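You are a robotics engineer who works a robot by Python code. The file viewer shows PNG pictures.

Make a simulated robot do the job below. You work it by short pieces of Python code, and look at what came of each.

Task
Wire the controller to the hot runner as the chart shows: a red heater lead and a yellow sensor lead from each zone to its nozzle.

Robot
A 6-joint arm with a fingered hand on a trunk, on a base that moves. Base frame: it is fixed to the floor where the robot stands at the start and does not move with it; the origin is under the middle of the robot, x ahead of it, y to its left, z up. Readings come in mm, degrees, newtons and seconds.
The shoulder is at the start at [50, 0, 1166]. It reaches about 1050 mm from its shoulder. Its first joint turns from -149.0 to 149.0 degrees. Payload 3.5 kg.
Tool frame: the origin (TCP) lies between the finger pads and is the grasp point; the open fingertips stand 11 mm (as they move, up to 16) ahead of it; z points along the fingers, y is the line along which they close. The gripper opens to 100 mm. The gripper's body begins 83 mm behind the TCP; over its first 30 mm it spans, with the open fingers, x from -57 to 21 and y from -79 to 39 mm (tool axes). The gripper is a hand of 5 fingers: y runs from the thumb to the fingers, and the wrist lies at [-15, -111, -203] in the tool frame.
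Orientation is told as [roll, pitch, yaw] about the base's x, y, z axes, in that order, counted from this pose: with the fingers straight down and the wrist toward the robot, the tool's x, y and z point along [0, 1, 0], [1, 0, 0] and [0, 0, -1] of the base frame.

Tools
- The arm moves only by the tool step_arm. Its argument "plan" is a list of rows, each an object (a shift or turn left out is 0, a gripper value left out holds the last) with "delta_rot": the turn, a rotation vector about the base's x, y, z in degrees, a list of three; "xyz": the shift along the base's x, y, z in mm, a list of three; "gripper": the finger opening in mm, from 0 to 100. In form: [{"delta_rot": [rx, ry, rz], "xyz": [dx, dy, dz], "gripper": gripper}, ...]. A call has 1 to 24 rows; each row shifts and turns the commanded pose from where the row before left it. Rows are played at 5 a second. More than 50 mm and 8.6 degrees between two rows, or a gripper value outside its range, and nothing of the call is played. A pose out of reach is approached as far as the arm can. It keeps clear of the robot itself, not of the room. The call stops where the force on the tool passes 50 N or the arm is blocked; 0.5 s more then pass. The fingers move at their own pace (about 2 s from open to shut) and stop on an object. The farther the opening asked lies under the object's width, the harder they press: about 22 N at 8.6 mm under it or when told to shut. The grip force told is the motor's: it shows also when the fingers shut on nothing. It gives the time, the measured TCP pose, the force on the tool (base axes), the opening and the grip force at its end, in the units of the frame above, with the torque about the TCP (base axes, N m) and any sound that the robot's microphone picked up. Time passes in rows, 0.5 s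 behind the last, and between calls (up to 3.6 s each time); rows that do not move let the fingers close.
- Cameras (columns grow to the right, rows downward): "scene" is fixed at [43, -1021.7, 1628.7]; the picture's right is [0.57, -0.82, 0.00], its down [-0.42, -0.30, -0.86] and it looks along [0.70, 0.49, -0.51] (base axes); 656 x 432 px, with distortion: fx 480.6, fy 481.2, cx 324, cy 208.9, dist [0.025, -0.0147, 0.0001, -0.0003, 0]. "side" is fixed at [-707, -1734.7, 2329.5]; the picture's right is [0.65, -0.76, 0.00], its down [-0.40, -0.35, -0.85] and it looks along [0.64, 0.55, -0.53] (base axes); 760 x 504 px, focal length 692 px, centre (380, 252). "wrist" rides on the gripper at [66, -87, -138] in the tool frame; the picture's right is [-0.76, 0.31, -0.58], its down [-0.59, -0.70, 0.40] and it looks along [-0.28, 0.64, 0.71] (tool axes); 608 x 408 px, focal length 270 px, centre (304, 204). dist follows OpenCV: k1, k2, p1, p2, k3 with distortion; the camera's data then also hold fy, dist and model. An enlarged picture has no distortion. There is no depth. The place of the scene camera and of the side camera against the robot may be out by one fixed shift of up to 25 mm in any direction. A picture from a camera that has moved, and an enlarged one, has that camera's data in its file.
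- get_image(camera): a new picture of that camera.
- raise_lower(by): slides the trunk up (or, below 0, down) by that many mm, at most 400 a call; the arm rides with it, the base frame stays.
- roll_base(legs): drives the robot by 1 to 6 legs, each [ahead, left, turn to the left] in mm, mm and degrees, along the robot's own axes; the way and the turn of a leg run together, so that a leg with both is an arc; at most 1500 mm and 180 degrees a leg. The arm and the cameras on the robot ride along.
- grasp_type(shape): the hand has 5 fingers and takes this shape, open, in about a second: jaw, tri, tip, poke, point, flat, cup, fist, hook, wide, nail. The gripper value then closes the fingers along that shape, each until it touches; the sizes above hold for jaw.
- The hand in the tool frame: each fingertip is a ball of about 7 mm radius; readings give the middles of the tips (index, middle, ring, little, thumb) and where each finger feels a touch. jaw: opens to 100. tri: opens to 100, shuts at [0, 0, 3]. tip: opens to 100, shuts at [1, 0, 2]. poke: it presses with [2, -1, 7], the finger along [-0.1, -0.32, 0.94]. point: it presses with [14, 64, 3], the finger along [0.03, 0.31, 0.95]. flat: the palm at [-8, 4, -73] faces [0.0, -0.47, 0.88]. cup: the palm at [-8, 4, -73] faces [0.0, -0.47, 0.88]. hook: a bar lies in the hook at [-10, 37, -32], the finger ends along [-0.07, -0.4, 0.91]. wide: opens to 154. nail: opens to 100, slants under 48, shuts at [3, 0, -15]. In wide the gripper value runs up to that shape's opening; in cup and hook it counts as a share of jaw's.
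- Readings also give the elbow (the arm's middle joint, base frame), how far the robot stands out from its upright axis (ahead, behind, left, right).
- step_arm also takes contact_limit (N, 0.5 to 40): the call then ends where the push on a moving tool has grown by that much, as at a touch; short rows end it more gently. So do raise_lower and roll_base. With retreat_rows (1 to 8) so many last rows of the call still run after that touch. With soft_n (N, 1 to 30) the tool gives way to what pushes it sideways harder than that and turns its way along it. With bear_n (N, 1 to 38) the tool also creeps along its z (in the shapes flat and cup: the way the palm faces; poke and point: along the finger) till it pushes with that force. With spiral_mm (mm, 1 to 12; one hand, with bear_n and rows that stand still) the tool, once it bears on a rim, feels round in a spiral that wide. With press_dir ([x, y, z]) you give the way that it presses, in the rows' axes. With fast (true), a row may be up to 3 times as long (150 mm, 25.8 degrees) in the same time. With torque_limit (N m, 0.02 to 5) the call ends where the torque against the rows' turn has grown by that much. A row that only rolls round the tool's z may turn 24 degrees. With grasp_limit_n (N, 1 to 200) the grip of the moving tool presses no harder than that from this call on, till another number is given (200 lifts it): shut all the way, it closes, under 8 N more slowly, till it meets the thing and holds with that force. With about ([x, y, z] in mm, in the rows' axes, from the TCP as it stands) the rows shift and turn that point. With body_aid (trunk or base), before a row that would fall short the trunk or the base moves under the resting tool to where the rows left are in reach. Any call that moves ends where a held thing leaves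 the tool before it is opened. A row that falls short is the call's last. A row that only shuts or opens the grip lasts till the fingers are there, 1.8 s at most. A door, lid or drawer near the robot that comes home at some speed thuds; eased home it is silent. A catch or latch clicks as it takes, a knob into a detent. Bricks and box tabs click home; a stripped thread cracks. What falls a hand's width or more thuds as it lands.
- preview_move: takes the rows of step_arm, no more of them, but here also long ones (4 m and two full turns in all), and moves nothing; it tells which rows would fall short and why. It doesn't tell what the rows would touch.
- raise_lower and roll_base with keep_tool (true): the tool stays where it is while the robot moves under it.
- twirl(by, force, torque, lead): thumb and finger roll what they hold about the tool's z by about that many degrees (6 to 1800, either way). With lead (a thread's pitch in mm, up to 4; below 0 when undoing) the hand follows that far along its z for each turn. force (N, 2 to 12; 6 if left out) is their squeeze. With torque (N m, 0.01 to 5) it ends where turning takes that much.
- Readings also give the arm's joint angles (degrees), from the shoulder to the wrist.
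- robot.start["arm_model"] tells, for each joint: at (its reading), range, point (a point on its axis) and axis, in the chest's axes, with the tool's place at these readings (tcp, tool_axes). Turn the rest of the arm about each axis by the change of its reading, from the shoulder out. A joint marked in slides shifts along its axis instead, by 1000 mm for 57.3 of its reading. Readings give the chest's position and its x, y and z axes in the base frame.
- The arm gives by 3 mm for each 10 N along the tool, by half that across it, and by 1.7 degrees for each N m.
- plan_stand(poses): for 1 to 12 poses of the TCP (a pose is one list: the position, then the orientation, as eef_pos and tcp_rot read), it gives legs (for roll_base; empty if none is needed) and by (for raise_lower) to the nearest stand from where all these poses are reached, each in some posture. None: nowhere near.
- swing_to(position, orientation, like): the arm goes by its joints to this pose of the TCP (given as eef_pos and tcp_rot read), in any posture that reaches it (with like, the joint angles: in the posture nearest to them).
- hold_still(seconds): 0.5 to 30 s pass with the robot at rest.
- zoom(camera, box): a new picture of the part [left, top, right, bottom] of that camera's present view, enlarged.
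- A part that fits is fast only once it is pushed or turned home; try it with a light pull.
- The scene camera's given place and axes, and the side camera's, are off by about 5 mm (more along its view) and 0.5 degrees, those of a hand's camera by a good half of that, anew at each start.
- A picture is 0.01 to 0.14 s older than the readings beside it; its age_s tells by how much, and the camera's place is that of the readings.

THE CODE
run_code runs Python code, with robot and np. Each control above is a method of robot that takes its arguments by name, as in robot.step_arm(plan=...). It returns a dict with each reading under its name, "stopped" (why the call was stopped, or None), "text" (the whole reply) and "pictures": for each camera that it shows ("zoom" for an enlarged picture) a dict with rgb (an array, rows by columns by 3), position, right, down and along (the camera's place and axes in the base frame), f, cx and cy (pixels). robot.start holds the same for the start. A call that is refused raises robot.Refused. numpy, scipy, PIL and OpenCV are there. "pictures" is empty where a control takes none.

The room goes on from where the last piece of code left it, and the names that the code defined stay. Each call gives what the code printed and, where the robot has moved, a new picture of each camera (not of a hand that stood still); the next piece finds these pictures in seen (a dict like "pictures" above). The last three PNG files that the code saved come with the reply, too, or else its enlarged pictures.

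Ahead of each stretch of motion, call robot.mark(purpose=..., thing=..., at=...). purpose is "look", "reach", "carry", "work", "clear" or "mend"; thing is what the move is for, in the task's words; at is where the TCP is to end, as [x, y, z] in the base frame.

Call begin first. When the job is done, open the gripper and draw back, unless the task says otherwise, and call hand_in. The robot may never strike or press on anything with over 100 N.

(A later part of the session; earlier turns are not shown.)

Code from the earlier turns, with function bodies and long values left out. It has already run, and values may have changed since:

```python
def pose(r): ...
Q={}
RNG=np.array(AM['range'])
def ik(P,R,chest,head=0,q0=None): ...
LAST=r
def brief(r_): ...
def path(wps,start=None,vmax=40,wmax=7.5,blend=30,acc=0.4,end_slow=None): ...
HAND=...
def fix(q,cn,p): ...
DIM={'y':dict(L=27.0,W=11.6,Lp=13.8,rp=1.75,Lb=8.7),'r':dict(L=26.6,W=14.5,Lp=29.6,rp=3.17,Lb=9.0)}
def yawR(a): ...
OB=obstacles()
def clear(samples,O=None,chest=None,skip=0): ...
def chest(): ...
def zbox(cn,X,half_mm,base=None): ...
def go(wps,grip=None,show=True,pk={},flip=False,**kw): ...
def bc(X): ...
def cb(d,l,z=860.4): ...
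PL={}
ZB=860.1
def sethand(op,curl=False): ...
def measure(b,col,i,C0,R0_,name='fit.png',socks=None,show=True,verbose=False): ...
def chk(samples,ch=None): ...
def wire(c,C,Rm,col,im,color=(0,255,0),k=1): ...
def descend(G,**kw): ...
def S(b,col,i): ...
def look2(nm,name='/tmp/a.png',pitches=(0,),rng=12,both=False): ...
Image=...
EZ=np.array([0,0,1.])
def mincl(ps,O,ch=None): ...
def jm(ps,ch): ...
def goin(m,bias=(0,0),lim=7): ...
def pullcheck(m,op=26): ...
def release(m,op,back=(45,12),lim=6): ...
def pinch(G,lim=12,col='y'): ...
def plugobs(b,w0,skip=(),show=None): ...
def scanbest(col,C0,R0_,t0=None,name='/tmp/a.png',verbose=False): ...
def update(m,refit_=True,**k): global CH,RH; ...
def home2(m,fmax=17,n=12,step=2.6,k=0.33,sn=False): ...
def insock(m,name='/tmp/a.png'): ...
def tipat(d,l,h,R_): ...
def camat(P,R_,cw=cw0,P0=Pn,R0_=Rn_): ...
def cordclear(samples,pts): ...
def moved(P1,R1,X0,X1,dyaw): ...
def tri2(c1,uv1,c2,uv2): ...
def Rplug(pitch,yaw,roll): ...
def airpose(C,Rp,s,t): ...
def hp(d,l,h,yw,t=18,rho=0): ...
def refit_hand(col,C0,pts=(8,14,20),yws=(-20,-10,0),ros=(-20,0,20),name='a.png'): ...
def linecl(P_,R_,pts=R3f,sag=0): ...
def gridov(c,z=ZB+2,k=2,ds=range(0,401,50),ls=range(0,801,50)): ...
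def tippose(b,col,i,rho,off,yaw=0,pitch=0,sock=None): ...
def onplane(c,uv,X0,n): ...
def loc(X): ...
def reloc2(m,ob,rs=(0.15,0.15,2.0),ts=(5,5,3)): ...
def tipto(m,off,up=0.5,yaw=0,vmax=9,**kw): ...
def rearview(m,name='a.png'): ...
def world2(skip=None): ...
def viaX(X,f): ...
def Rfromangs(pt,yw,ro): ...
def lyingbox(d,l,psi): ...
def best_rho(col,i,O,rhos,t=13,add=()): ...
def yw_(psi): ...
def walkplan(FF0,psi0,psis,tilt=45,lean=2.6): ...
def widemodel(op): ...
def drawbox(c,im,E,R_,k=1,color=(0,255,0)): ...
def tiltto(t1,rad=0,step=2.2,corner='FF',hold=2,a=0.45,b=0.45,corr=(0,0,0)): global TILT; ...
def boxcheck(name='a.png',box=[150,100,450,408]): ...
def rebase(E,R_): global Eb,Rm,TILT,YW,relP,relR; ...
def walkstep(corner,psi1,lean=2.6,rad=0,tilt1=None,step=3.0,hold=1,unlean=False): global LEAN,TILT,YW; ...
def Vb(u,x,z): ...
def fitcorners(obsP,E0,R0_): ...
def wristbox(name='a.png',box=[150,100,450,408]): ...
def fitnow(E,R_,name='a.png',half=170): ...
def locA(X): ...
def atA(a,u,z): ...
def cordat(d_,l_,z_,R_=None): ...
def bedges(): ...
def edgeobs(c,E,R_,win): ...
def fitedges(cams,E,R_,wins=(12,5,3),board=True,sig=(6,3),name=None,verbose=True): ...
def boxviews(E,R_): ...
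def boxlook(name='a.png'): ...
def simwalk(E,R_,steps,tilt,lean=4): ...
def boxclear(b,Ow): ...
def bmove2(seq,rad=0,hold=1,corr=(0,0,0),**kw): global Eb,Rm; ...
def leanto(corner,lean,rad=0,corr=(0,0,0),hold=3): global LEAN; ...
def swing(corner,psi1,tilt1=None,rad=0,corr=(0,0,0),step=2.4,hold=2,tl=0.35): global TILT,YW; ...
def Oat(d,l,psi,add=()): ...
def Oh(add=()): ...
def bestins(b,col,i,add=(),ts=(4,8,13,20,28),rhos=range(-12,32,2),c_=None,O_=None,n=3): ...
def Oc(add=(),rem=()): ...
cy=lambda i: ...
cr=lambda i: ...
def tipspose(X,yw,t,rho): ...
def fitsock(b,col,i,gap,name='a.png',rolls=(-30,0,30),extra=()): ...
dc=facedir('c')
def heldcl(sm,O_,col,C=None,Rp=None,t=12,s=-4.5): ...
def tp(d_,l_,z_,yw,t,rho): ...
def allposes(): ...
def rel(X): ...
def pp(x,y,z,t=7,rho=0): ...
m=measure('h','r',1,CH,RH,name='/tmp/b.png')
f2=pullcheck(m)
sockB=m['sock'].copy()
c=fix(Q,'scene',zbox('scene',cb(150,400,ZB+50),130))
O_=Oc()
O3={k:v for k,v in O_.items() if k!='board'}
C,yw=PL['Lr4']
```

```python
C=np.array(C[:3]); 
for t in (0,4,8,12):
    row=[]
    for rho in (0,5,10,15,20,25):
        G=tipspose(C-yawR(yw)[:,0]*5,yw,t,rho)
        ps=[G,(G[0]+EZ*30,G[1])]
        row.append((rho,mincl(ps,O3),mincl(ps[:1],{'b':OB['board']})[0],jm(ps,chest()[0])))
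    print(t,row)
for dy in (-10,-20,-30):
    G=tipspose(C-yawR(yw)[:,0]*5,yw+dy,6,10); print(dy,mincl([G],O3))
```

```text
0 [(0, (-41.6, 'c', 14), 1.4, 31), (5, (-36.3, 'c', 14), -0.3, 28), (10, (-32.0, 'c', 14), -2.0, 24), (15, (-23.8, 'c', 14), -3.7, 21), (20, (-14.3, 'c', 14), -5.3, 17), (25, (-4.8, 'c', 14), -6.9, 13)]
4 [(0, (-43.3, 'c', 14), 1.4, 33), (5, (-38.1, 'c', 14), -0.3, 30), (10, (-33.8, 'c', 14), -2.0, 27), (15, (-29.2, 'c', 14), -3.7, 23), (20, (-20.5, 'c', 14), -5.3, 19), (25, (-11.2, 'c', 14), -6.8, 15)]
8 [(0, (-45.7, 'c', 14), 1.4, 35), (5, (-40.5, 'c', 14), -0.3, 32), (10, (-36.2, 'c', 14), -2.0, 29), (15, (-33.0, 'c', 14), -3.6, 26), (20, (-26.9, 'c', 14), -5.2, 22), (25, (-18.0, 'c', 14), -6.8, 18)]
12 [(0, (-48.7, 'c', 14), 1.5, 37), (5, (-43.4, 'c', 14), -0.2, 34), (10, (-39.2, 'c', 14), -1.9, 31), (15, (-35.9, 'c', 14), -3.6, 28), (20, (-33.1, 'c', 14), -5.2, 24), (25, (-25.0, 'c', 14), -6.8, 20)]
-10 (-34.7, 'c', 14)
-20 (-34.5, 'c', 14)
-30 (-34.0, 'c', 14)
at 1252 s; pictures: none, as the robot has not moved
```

```python
sethand(25)
for t in (-35,-30,-25,-20,-15,-10):
    row=[]
    for rho in (0,5,10,15,20):
        G=tipspose(C-yawR(yw)[:,0]*3,yw,t,rho)
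        ps=[G,(G[0]+EZ*30,G[1])]
        v=mincl(ps,O3); row.append((rho,v[0],v[1],v[2],mincl(ps[:1],{'b':OB['board']})[0],jm(ps,chest()[0])))
    print(t,row)
print('reverse')
for t in (-10,0,10,20):
    row=[]
    for rho in (0,10):
        G=tipspose(C,yw-180,t,rho); ps=[G,(G[0]+EZ*30,G[1])]; v=mincl(ps,O3); row.append((rho,v,jm(ps,chest()[0]),ik(*G,chest()[0]).round(0).tolist()))
    print(t,row)
print('spots t=6 rho=3')
for yw_ in (-40,-20,0,10,20,35):
    print(yw_,[(d_,l_,mincl([tp(d_,l_,8,yw_,6,3)],O3)[0],jm([tp(d_,l_,8,yw_,6,3)],chest()[0])) for d_,l_ in ((280,230),(295,230),(310,240),(325,250))])
```

```text
-35 [(0, 4.6, 'c', 14, 1.2, 6), (5, 5.8, 'c', 1, -0.5, 4), (10, 7.0, 'c', 1, -2.2, 2), (15, 8.5, 'c', 1, -3.9, 0), (20, 10.2, 'c', 1, -5.5, -3)]
-30 [(0, -5.6, 'c', 14, 1.2, 10), (5, -0.9, 'c', 14, -0.5, 7), (10, 6.3, 'c', 14, -2.2, 5), (15, 7.9, 'c', 1, -3.9, 2), (20, 9.6, 'c', 1, -5.5, 0)]
-25 [(0, -15.9, 'c', 14, 1.2, 13), (5, -9.6, 'c', 14, -0.5, 11), (10, -0.2, 'c', 14, -2.2, 8), (15, 7.2, 'c', 1, -3.8, 5), (20, 8.9, 'c', 1, -5.4, 2)]
-20 [(0, -26.1, 'c', 14, 1.2, 17), (5, -16.6, 'c', 14, -0.5, 14), (10, -6.3, 'c', 14, -2.1, 11), (15, 3.7, 'c', 14, -3.8, 8), (20, 8.3, 'c', 1, -5.4, 5)]
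-15 [(0, -33.5, 'c', 14, 1.3, 20), (5, -23.0, 'c', 14, -0.4, 18), (10, -12.7, 'c', 14, -2.1, 15), (15, -2.5, 'c', 14, -3.8, 11), (20, 7.6, 'c', 14, -5.4, 8)]
-10 [(0, -39.4, 'c', 14, 1.3, 24), (5, -29.6, 'c', 14, -0.4, 21), (10, -19.2, 'c', 14, -2.1, 18), (15, -8.9, 'c', 14, -3.7, 14), (20, 1.1, 'c', 14, -5.4, 11)]
reverse
-10 [(0, (4.4, 'c', 4), -30, [0.0, 80.0, 0.0, 23.0, 28.0, -106.0, -148.0]), (10, (-0.7, 'c', 11), -23, [-1.0, 80.0, 0.0, 21.0, 22.0, -98.0, -150.0])]
0 [(0, (7.6, 'c', 4), -34, [-1.0, 80.0, 0.0, 24.0, 22.0, -110.0, -143.0]), (10, (4.1, 'c', 4), -26, [-3.0, 81.0, 0.0, 22.0, 16.0, -102.0, -143.0])]
10 [(0, (-11.4, 'wall', 15), -38, [-3.0, 80.0, 0.0, 25.0, 16.0, -114.0, -138.0]), (10, (7.4, 'c', 4), -30, [-4.0, 80.0, 0.0, 23.0, 10.0, -107.0, -137.0])]
20 [(0, (-32.5, 'wall', 15), -42, [-5.0, 79.0, 0.0, 26.0, 11.0, -119.0, -133.0]), (10, (-9.3, 'wall', 15), -34, [-6.0, 80.0, 0.0, 25.0, 5.0, -112.0, -131.0])]
spots t=6 rho=3
-40 [(280, 230, -14.0, -10), (295, 230, 1.0, -14), (310, 240, 15.2, -18), (325, 250, 0.7, -22)]
-20 [(280, 230, -19.3, 0), (295, 230, -4.4, -4), (310, 240, 11.2, -8), (325, 250, 12.7, -12)]
0 [(280, 230, -17.9, 10), (295, 230, -2.9, 5), (310, 240, 12.7, 1), (325, 250, 16.9, -2)]
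10 [(280, 230, -24.0, 15), (295, 230, -9.2, 11), (310, 240, 6.2, 6), (325, 250, 17.3, 2)]
20 [(280, 230, -33.8, 20), (295, 230, -19.4, 15), (310, 240, -4.4, 11), (325, 250, 10.6, 7)]
35 [(280, 230, -41.2, 26), (295, 230, -31.4, 21), (310, 240, -17.1, 17), (325, 250, -2.9, 13)]
at 1252 s; pictures: none, as the robot has not moved
```

```python
O_=Oc(); sethand(13,True)
def insposeS(b,col,i,rho,stand,t,s):
    yw_=Q[b+'a']+90; d_=yawR(yw_)[:,0]; return tipspose(S(b,col,i)-d_*(14+stand-s),yw_,t,rho)
for s in (-5,-9):
  for t in (6,10,13,16,20,25):
    bb=[]
    for rho in range(-24,30,2):
        ps=[insposeS('c','y',3,rho,st,t,s) for st in (20,7,0)]; bb.append((mincl(ps,O_),rho,jm(ps+[insposeS('c','y',3,rho,58,t,s)],chest()[0])))
    print(s,t,max(bb,key=lambda x:x[0][0]))
C,yw=PL['Ry4']; C=np.r_[C[:2],ZB+6.5]; sethand(22)
G=tipspose(C-yawR(yw)[:,0]*8+EZ*1.2,yw,13,0); Hov=(G[0]+EZ*36,G[1])
Pn,Rn=pose(LAST)
W=[tp(225,440,178,12,10,-6),tp(200,250,188,22,10,0),tp(185,85,180,40,12,0),Hov]
sm=path(W,vmax=45,blend=30); print(len(sm),chk(sm+[G]),clear(sm+[G],O_))
```

```text
-5 6 ((3.4, 'cr3', 11), 6, 12)
-5 10 ((3.0, 'cr3', 11), 6, 8)
-5 13 ((4.2, 'cr3', 2), 8, 6)
-5 16 ((5.6, 'cr3', 11), 8, 3)
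-5 20 ((7.4, 'cr3b', 2), 8, 0)
-5 25 ((8.7, 'cr3b', 11), 8, -2)
-9 6 ((3.4, 'cr3', 11), 6, 11)
-9 10 ((4.6, 'cr3', 2), 8, 7)
-9 13 ((6.2, 'cr3', 11), 8, 5)
-9 16 ((7.4, 'cr3b', 2), 8, 2)
-9 20 ((8.7, 'cr3b', 2), 8, 0)
-9 25 ((10.7, 'cr3b', 2), 8, -3)
15 [] {'c': (-1.2, 12, 10), 'board': (1.2, 15, 3), 'hr1': (32.7, 0, 3), 'hr1b': (32.5, 0, 3)}
at 1252 s; pictures: none, as the robot has not moved
```

```python
G=tipspose(C-yawR(yw)[:,0]*7+EZ*1.5,yw,14,0); Hov=(G[0]+EZ*36,G[1])
W=[tp(225,440,178,12,10,-6),tp(200,250,192,22,10,0),tp(190,45,185,38,13,0),Hov]
sm=path(W,vmax=45,blend=30); cl=clear(sm+[G],O_); print(len(sm),chk(sm+[G]),cl)
assert cl['c'][0]>8
robot.mark(purpose='reach',thing='yellow sensor lead of zone 4',at=[float(x) for x in G[0]])
r=go(W,grip=22,pk=dict(vmax=45,blend=30))
C2,y2,Rp=look2('Ry4')
```

```text
16 [] {'c': (2.2, 15, 13), 'board': (1.5, 16, 3), 'hr1': (32.8, 0, 3), 'hr1b': (32.6, 0, 3)}
Traceback (most recent call last):
  File "code646", line 4, in <module>
    assert cl['c'][0]>8
           ^^^^^^^^^^^^
AssertionError
at 1252 s; pictures: none, as the robot has not moved
```

```python
O3={k:v for k,v in O_.items() if k!='board'}
for t in (10,12,14):
  for rho in (0,-4,-8,-12):
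    G=tipspose(C-yawR(yw)[:,0]*7+EZ*1.5,yw,t,rho); ps=[(G[0]+EZ*z,G[1]) for z in (0,20,40,70,100,130)]
    print(t,rho,[mincl([p],O3)[0] for p in ps],mincl([G],{'b':OB['board']})[0],jm(ps,chest()[0]))
print(bc(C),yw)
```

```text
10 0 [5.5, 5.0, 4.5, 3.8, 8.0, 14.1] 1.5 35
10 -4 [9.0, 8.5, 8.0, 7.2, 9.9, 15.6] 0.3 34
10 -8 [12.5, 12.0, 11.5, 10.7, 11.9, 17.2] -1.0 34
10 -12 [15.7, 15.3, 14.8, 14.0, 13.3, 18.7] -2.2 33
12 0 [4.3, 3.8, 3.3, 2.6, 7.0, 12.7] 1.5 34
12 -4 [7.6, 7.1, 6.6, 5.9, 9.1, 14.2] 0.3 33
12 -8 [11.0, 10.5, 10.0, 9.3, 11.0, 15.7] -1.0 32
12 -12 [14.4, 13.9, 13.4, 12.7, 12.6, 17.1] -2.2 31
14 0 [3.1, 2.6, 2.2, 1.4, 5.8, 11.5] 1.5 32
14 -4 [6.3, 5.9, 5.4, 4.6, 8.0, 12.8] 0.2 31
14 -8 [9.6, 9.1, 8.6, 7.9, 10.2, 14.2] -1.0 30
14 -12 [12.9, 12.4, 11.9, 11.1, 11.9, 15.6] -2.2 30
[193.2  63.7] 42.02173750281798
at 1252 s; pictures: none, as the robot has not moved
```

```python
G=tipspose(C-yawR(yw)[:,0]*7+EZ*2,yw-2,12,-5); Hov=(G[0]+EZ*36+cb(0,-4)-cb(0,0),G[1])
W=[tp(225,440,178,12,10,-6),tp(200,250,192,22,10,-5),tp(190,45,185,38,12,-5),Hov]
sm=path(W,vmax=45,blend=30); cl=clear(sm,O_); print(len(sm),chk(sm+[G]),cl)
assert cl['c'][0]>8
robot.mark(purpose='reach',thing='yellow sensor lead of zone 4',at=[float(x) for x in G[0]])
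r=go(W,grip=22,pk=dict(vmax=45,blend=30))
C2,y2,Rp=look2('Ry4')
```

```text
16 [] {'c': (13.0, 15, 13), 'board': (36.4, 15, 0), 'hr1': (32.7, 0, 3), 'hr1b': (32.5, 0, 3)}
stopped: None | t: 1256.1 | eef_pos: [804.9, 43.2, 890.0] | tcp_rot: [12.2, -5.0, -50.1] | force: [0.1, 0.0, 0.2] | moment: [0.0, 0.0, -0.03] | grip_width: 22.3 | grasp_force: 0.0 | fingertips: [[3.3, 19.3, -13.6], [-9.3, -11.5, -32.1], [-22.6, -17.3, -41.1], [-32.8, -16.5, -49.1], [2.6, -18.4, -14.3]] | joint angles: [-24.1, 76.9, 0.0, 7.6, -43.5, -60.3, 95.0] | joints allow a turn about the tool's z of: [100.0, -50.0]
Ry4 was [809.8  44. ] 42.0 now [811.2  39.9 866.7] pitch,yaw,roll [ 0.1 39.4  0.2] [(341, 24)] 25.0
at 1256 s; pictures: scene, wrist, side, a.png
```

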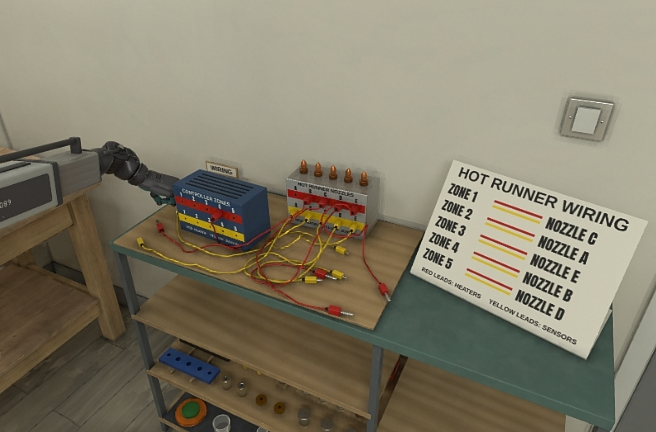

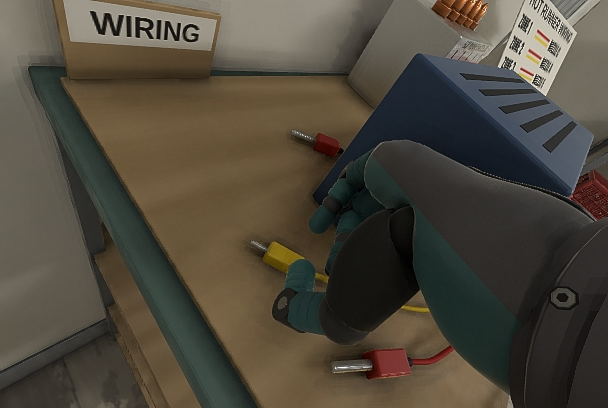

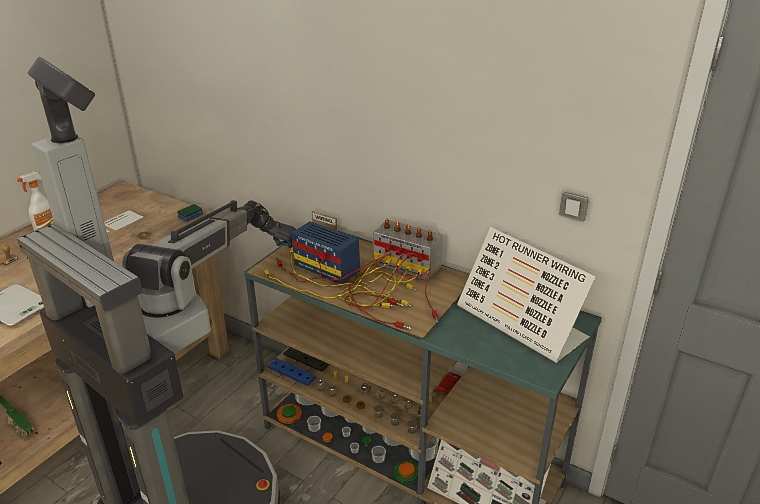

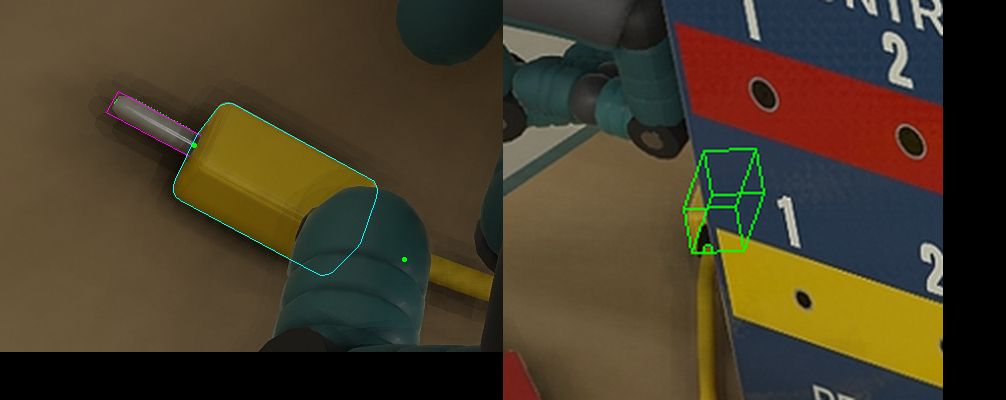

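```python
PL['Ry4']=(C2,y2)
C4,y4_,_=look2('Lr4',name='/tmp/b.png'); print(bc(C4))
for t in (10,12):
  for rho in (-4,-6,-8):
    for s in (-6,-7):
      G=tipspose(C2+yawR(y2)[:,0]*s+EZ*2,y2,t,rho); ps=[(G[0]+EZ*z,G[1]) for z in (0,20,40,70)]
      print(t,rho,s,[mincl([p],O3)[0] for p in ps],mincl([G],{'b':OB['board']})[0])
```

```text
Lr4 was [916.8 -78.7] 56.0 now [917.2 -80.4 868.2] pitch,yaw,roll [ 0.2 57.3 -0.2] [(410, 37)] 17.8
[280.7 202.8]
10 -4 -6 [7.4, 6.9, 6.4, 5.7] 0.9
10 -4 -7 [6.9, 6.4, 5.9, 5.1] 0.9
10 -6 -6 [9.2, 8.7, 8.2, 7.5] 0.2
10 -6 -7 [8.7, 8.2, 7.7, 6.9] 0.2
10 -8 -6 [11.0, 10.5, 10.0, 9.3] -0.4
10 -8 -7 [10.5, 10.0, 9.5, 8.7] -0.4
12 -4 -6 [6.2, 5.7, 5.2, 4.4] 0.8
12 -4 -7 [5.6, 5.1, 4.6, 3.9] 0.8
12 -6 -6 [7.9, 7.4, 6.9, 6.2] 0.2
12 -6 -7 [7.3, 6.8, 6.3, 5.6] 0.2
12 -8 -6 [9.6, 9.1, 8.6, 7.9] -0.4
12 -8 -7 [9.1, 8.6, 8.1, 7.3] -0.4
at 1256 s; pictures: b.png
```

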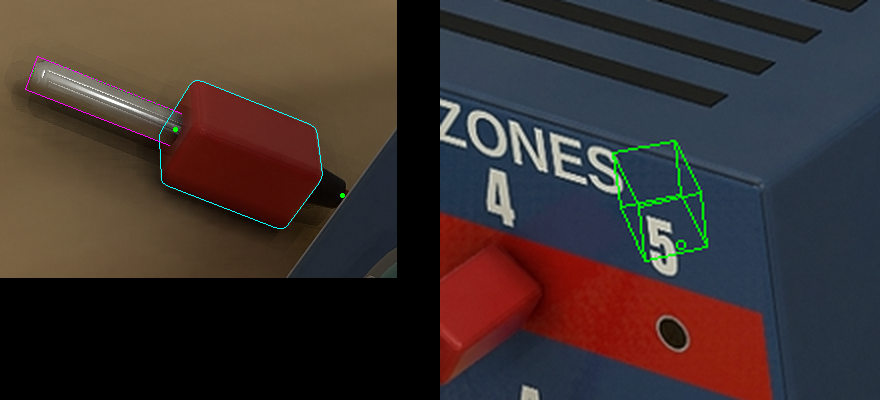

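```python
PL['Lr4']=(C4,y4_)
G=tipspose(C2+yawR(y2)[:,0]*-7+EZ*2.2,y2,12,-4)
r=descend(G)
print(r['stopped'])
if not r['stopped'] and np.linalg.norm(r['force'])<4:
    ok=pinch(G,22,'y'); print(ok)
brief(LAST)
```

```text
down [806.1, 36.8, 853.5] [-0.3, -0.1, -0.4] None None
None
err [ 1.4 -0.  -0. ]
closed 6.1 [-0.8, 0.0, -0.3] [[2.7, 6.1, -15.0], None, None, None, [1.5, -7.1, -14.5]] [3.4, 10.0, -15.3] [4.1, -11.9, -14.9]
True
stopped: None | t: 1259.3 | eef_pos: [806.3, 35.9, 853.9] | tcp_rot: [12.3, -4.3, -50.6] | force: [-0.8, 0.0, -0.3] | moment: [0.02, 0.02, -0.02] | grip_width: 6.1 | grasp_force: 22.5 | fingertips: [[3.4, 10.0, -15.3], [-9.0, -14.4, -38.6], [-22.3, -19.4, -46.8], [-32.1, -17.4, -55.2], [4.1, -11.9, -14.9]] | touch: [[2.7, 6.1, -15.0], None, None, None, [1.5, -7.1, -14.5]] | joint angles: [-23.3, 73.7, 0.0, 8.1, -43.8, -57.8, 97.0] | joints allow a turn about the tool's z of: [100.0, -50.0]
at 1259 s; pictures: scene, wrist, side
```

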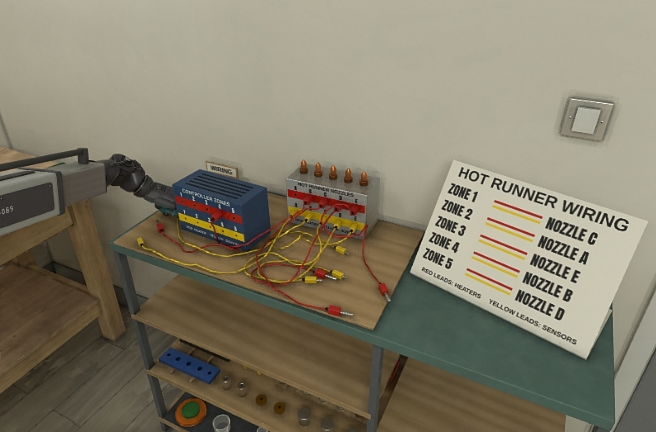

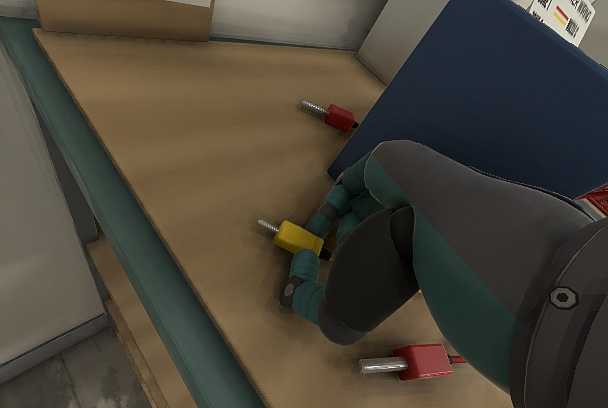

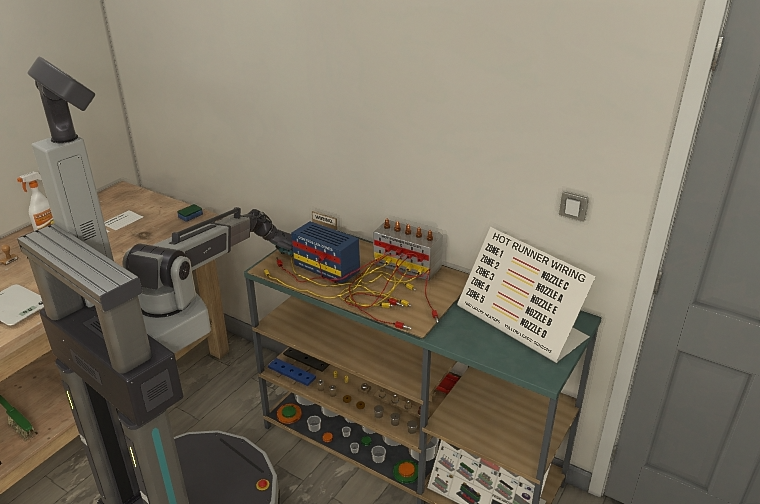

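```python
sethand(13,True); del PL['Ry4']
CH,RH=scanbest('y',np.array([10,-1,-11.5]),Rplug(12,0,4),t0=12)
O_=Oc()
for rho in (4,6,8,10):
    ps=[tippose('c','y',3,rho,(a,0,0)) for a in (-6,7,14)]; print(rho,clear(ps,O_),chk(ps))
rho=7
E_=tippose('c','y',3,rho,(-38,8,8)); print(ik(*E_,chest()[0]).round(1))
Pn,Rn=pose(LAST)
W=[(Pn+EZ*45+cb(-6,-8)-cb(0,0),Rn),tp(110,50,80,32,10,-4),tp(45,105,85,15,4,-2),tp(42,215,75,6,4,2),E_]
sm=path(W,vmax=34,blend=25); print(len(sm),chk(sm),clear(sm,O_),heldcl(sm,O_,'y',CH,RH))
```

```text
in hand [  9.1  -1.2 -11.6] [13.  -1.4 -6.4] [(526, 24)] cost 19.8 tips yaw 1.8 scores [14, 5, -8, -30, -41, -29, -4, 7, -41]
4 {'c': (14.0, 2, 3), 'cr3': (4.9, 2, 11), 'cr3b': (7.8, 2, 11)} []
6 {'c': (14.0, 2, 3), 'cr3': (5.6, 2, 11), 'cr3b': (8.0, 2, 2)} []
8 {'c': (14.0, 2, 3), 'board': (39.5, 0, 3), 'cr3': (4.0, 2, 2), 'cr3b': (6.1, 2, 2)} []
10 {'c': (14.0, 2, 3), 'board': (39.0, 2, 3), 'cr3': (2.2, 2, 2), 'cr3b': (4.2, 2, 2)} []
[ -2.   78.    0.    1.5 -32.4 -68.7 103. ]
14 [] {'c': (8.7, 0, 13), 'board': (13.7, 0, 0), 'cr3b': (32.6, 11, 4)} (11.4, 'board', 0)
at 1259 s; pictures: a.png
```

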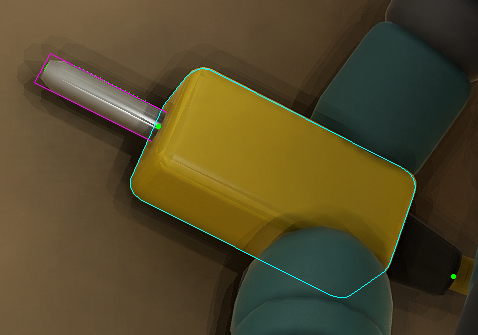

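```python
rho=5.5
E_=tippose('c','y',3,rho,(-38,8,8)); W[-1]=E_
robot.mark(purpose='carry',thing='yellow sensor lead to zone 4',at=[float(x) for x in E_[0]])
r=go(W,pk=dict(vmax=34,blend=25,end_slow=0.25))
CH,RH=scanbest('y',CH,RH,t0=13)
m=measure('c','y',3,CH,RH,name='/tmp/b.png'); m['C'],m['Rm']=CH,RH; update(m,refit_=False)
```

```text
stopped: None | t: 1263.2 | eef_pos: [697.6, -209.5, 901.2] | tcp_rot: [12.4, 5.6, -86.4] | force: [0.3, 0.2, 0.7] | moment: [0.0, 0.02, -0.03] | grip_width: 5.7 | grasp_force: 21.8 | fingertips: [[4.3, 10.1, -14.8], [-7.6, -15.1, -48.8], [-23.6, -19.6, -53.8], [-32.5, -17.0, -62.4], [4.1, -11.9, -14.9]] | touch: [[4.0, 5.6, -14.4], None, None, None, [3.1, -7.4, -12.7]] | joint angles: [-2.2, 77.7, 0.0, 1.7, -33.8, -69.3, 103.6] | joints allow a turn about the tool's z of: [90.0, -10.0]
in hand [  8.8  -0.3 -10.4] [13.7 -2.2 -4.6] [(494, 18)] cost 32.8 tips yaw -0.5 scores [-11, -21, -26, -17, 8, 20, 26, 28, 3]
shift [-0.4, 0.18, 1.57, 0.04, -0.04, -0.04] {('y', 1): (0.6, [0.2, -0.0]), ('y', 2): (0.62, [-0.4, 0.3]), ('y', 3): (0.67, [0.2, -0.1]), ('r', 2): (0.7, [-0.1, -0.1]), ('r', 4): (0.63, [0.0, -0.0])}
plug [ 8.2  0.3 -9.6] [18.7  1.3 -3.4] [(540, 18)] cost 77.8 | tip [34.6  0.9 -0.6] | tip-socket along,right,up [-36.72, 11.09, 1.58] axis right,up deg [ 2.  -6.4]
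tip-socket along,right,up [-36.12, 9.24, 5.11] axis right,up [-0.9 -1.1]
at 1263 s; pictures: scene, wrist, side, a.png, b.png
```

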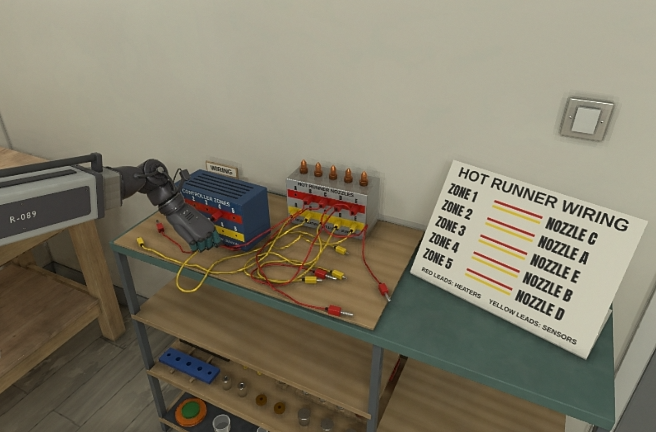

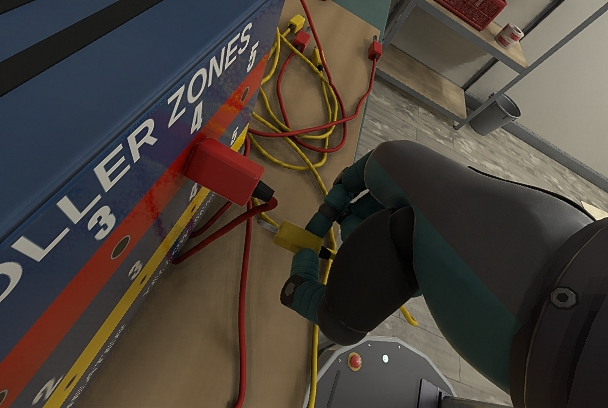

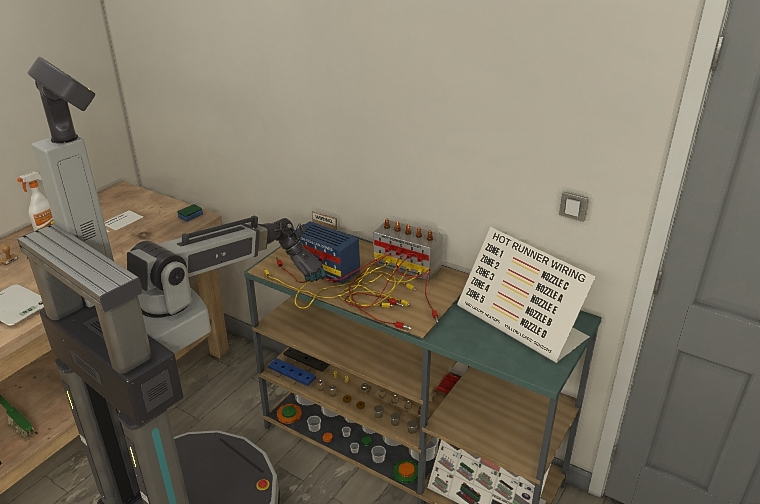

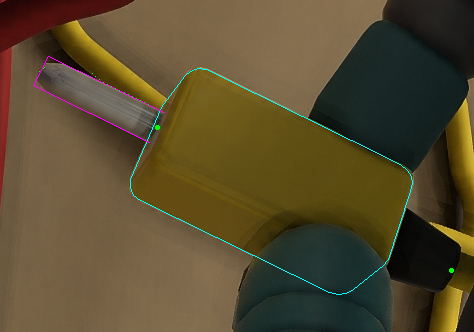

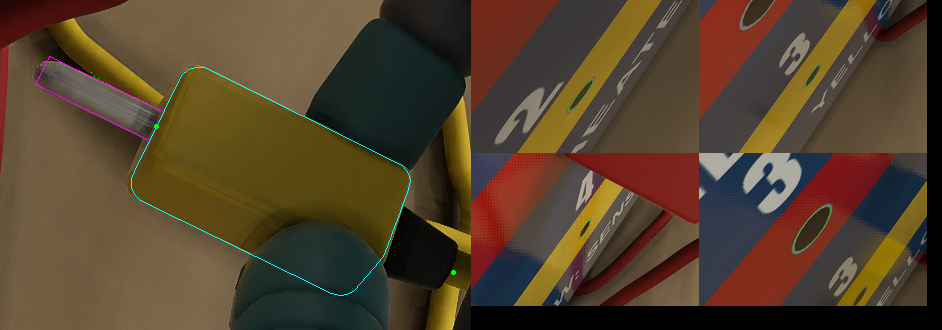

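```python
CH,RH=np.array([9.0,-0.8,-11.1]),Rplug(13.3,-1.7,-5.5); m['C'],m['Rm']=CH,RH; update(m,refit_=False)
tipto(m,(-9,0.5,0),vmax=9); update(m,t0=13.3); brief(LAST)
c=fix(Q,'scene',zbox('scene',S('c','y',3)-dc*20,30)); im=Image.fromarray(np.asarray(c['rgb'])); wire(c,m['P']+m['R']@CH,m['R']@RH,'y',im); im.resize((1312,864),Image.LANCZOS).save('/tmp/b.png')
```

```text
tip-socket along,right,up [-36.07, 9.02, 6.07] axis right,up [-0.4 -0.8]
[-0.6, -0.3, 0.1] None
in hand [  9.   -0.5 -10.7] [13.3 -2.5 -5.8] [(407, 18)] cost 19.0 tips yaw -0.5 scores [-6, -20, -27, -29, -18, -6, 10, 18, -27]
tip-socket along,right,up [-8.93, 0.45, -0.36] axis right,up [-1.2  0.6]
stopped: None | t: 1264.5 | eef_pos: [723.4, -200.0, 893.5] | tcp_rot: [13.8, 5.7, -86.2] | force: [-0.6, -0.3, 0.1] | moment: [0.01, -0.01, -0.01] | grip_width: 5.7 | grasp_force: 21.7 | fingertips: [[4.3, 10.1, -14.8], [-7.6, -15.1, -48.8], [-23.6, -19.6, -53.8], [-32.5, -17.0, -62.4], [4.1, -11.9, -14.9]] | touch: [[4.1, 5.6, -14.8], None, None, None, [3.1, -7.2, -13.8]] | joint angles: [-3.1, 77.4, 0.0, 3.0, -34.1, -68.4, 105.4] | joints allow a turn about the tool's z of: [90.0, -30.0]
at 1265 s; pictures: scene, wrist, side, a.png, b.png
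```

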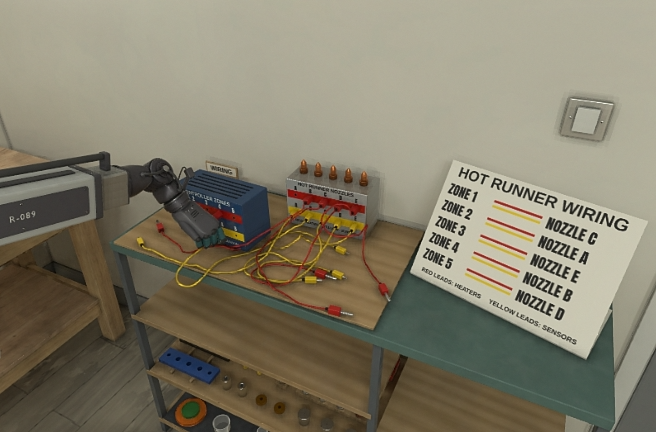

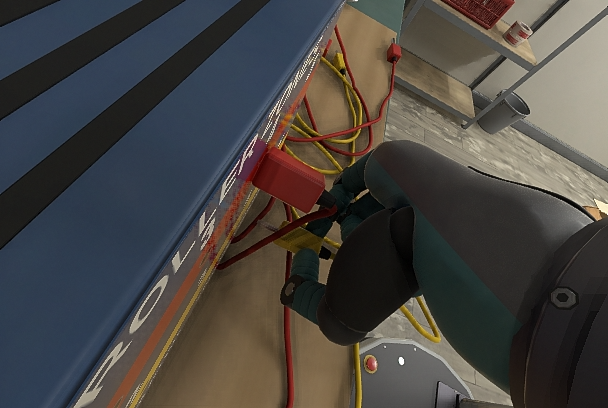

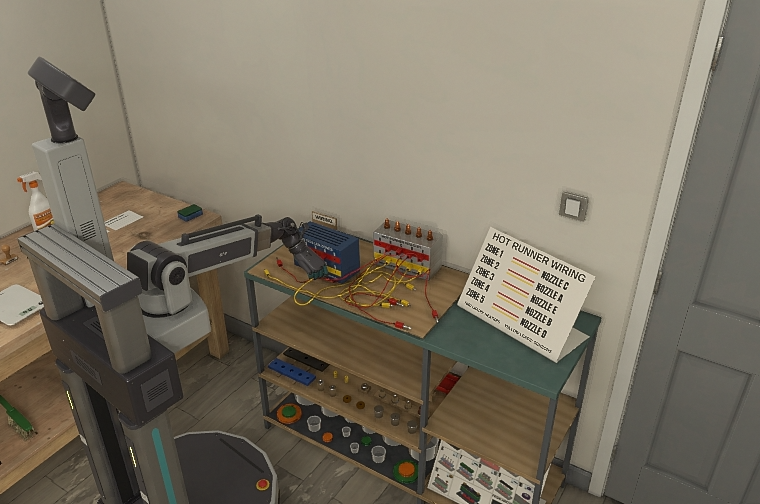

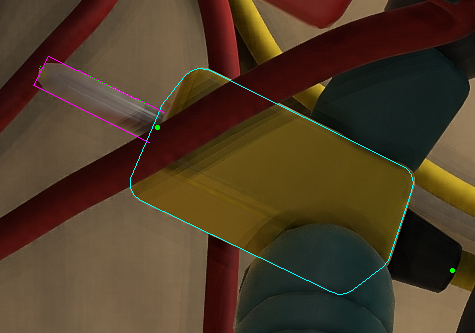

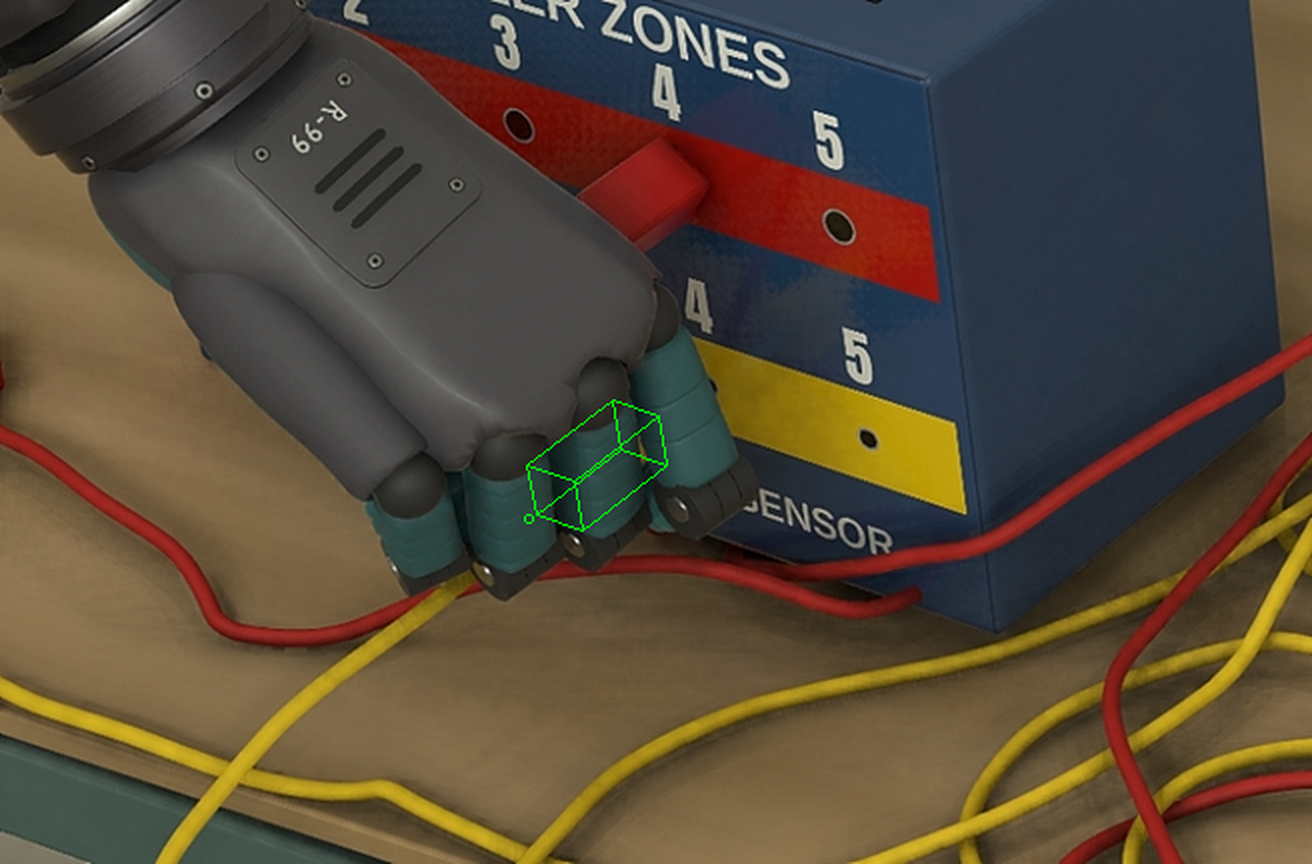

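```python
robot.mark(purpose='work',thing='yellow sensor plug into zone 4',at=[float(x) for x in pose(LAST)[0]+dc*23])
r,dp=goin(m)
if dp>5: sn=home2(m); print(sn)
brief(LAST)
```

```text
depth 6.6 [-3.0, -0.7, -0.1] None None
depth 9.3 F along,right,up [-8.3, 0.1, -0.2] [0.0, -0.15, -0.07] None
depth 10.4 F along,right,up [-13.2, 0.2, 1.4] [0.0, -0.2, -0.09] None
depth 11.6 F along,right,up [-15.2, 0.2, 0.9] [0.0, -0.24, -0.07] None
depth 14.2 F along,right,up [-12.0, 1.2, 2.0] [0.03, -0.17, -0.08] None
depth 16.6 F along,right,up [-14.7, 1.9, -1.0] [0.04, -0.25, -0.13] snap
True
stopped: None | t: 1269.1 | eef_pos: [748.8, -197.1, 895.8] | tcp_rot: [13.9, 5.6, -86.7] | force: [-14.5, -3.2, -1.0] | moment: [0.04, -0.25, -0.13] | grip_width: 5.7 | grasp_force: 21.5 | fingertips: [[3.6, 10.1, -15.0], [-7.6, -15.1, -48.8], [-22.7, -18.9, -55.1], [-32.5, -17.0, -62.4], [-0.4, -11.2, -14.9]] | touch: [[4.6, 6.0, -13.6], None, None, None, [-0.3, -6.3, -13.9]] | joint angles: [-3.3, 78.0, 0.0, 4.5, -34.1, -69.1, 105.6] | joints allow a turn about the tool's z of: [90.0, -60.0] | heard: snap
at 1269 s; pictures: scene, wrist, side
```

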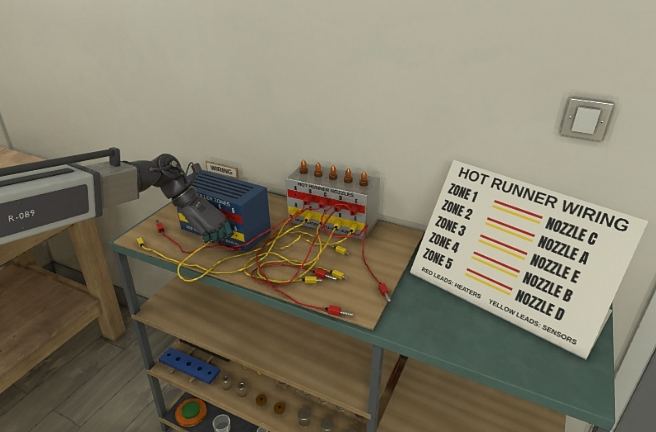

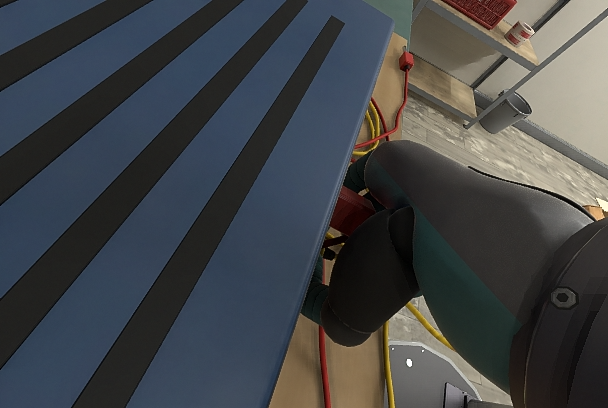

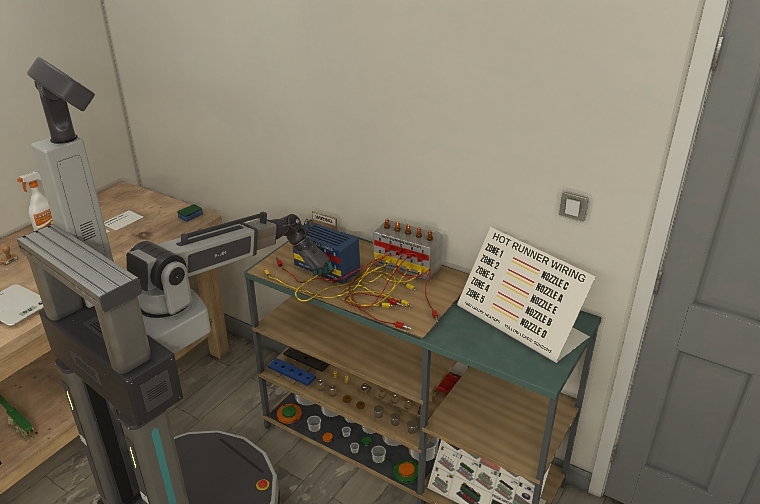

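```python
f2=pullcheck(m)
if f2>2.0:
    release(m,21,back=(44,6))
w0=robot.get_image(camera='wrist')['pictures']['wrist']; ob=plugobs('c',w0,show='/tmp/a.png')
c=fix(Q,'scene',zbox('scene',cb(100,330,ZB+50),130)); Image.fromarray(gridov(c,k=2,ds=[],ls=[])).save('/tmp/c.png')
```

```text
pull 5.5 depth 16.6 -> 13.5 [5.5, 0.4, -0.3] None
back [700.1, -200.9, 901.3] [0.2, -0.2, 1.1] None
('r', 3) off along,right,up [-0.45, -0.78, -0.02] roll 32 [(507, 0)] 6.0
('y', 3) off along,right,up [2.26, -0.35, 0.29] roll 3 [(417, 0)] 7.3
at 1273 s; pictures: scene, wrist, side, a.png, c.png
```

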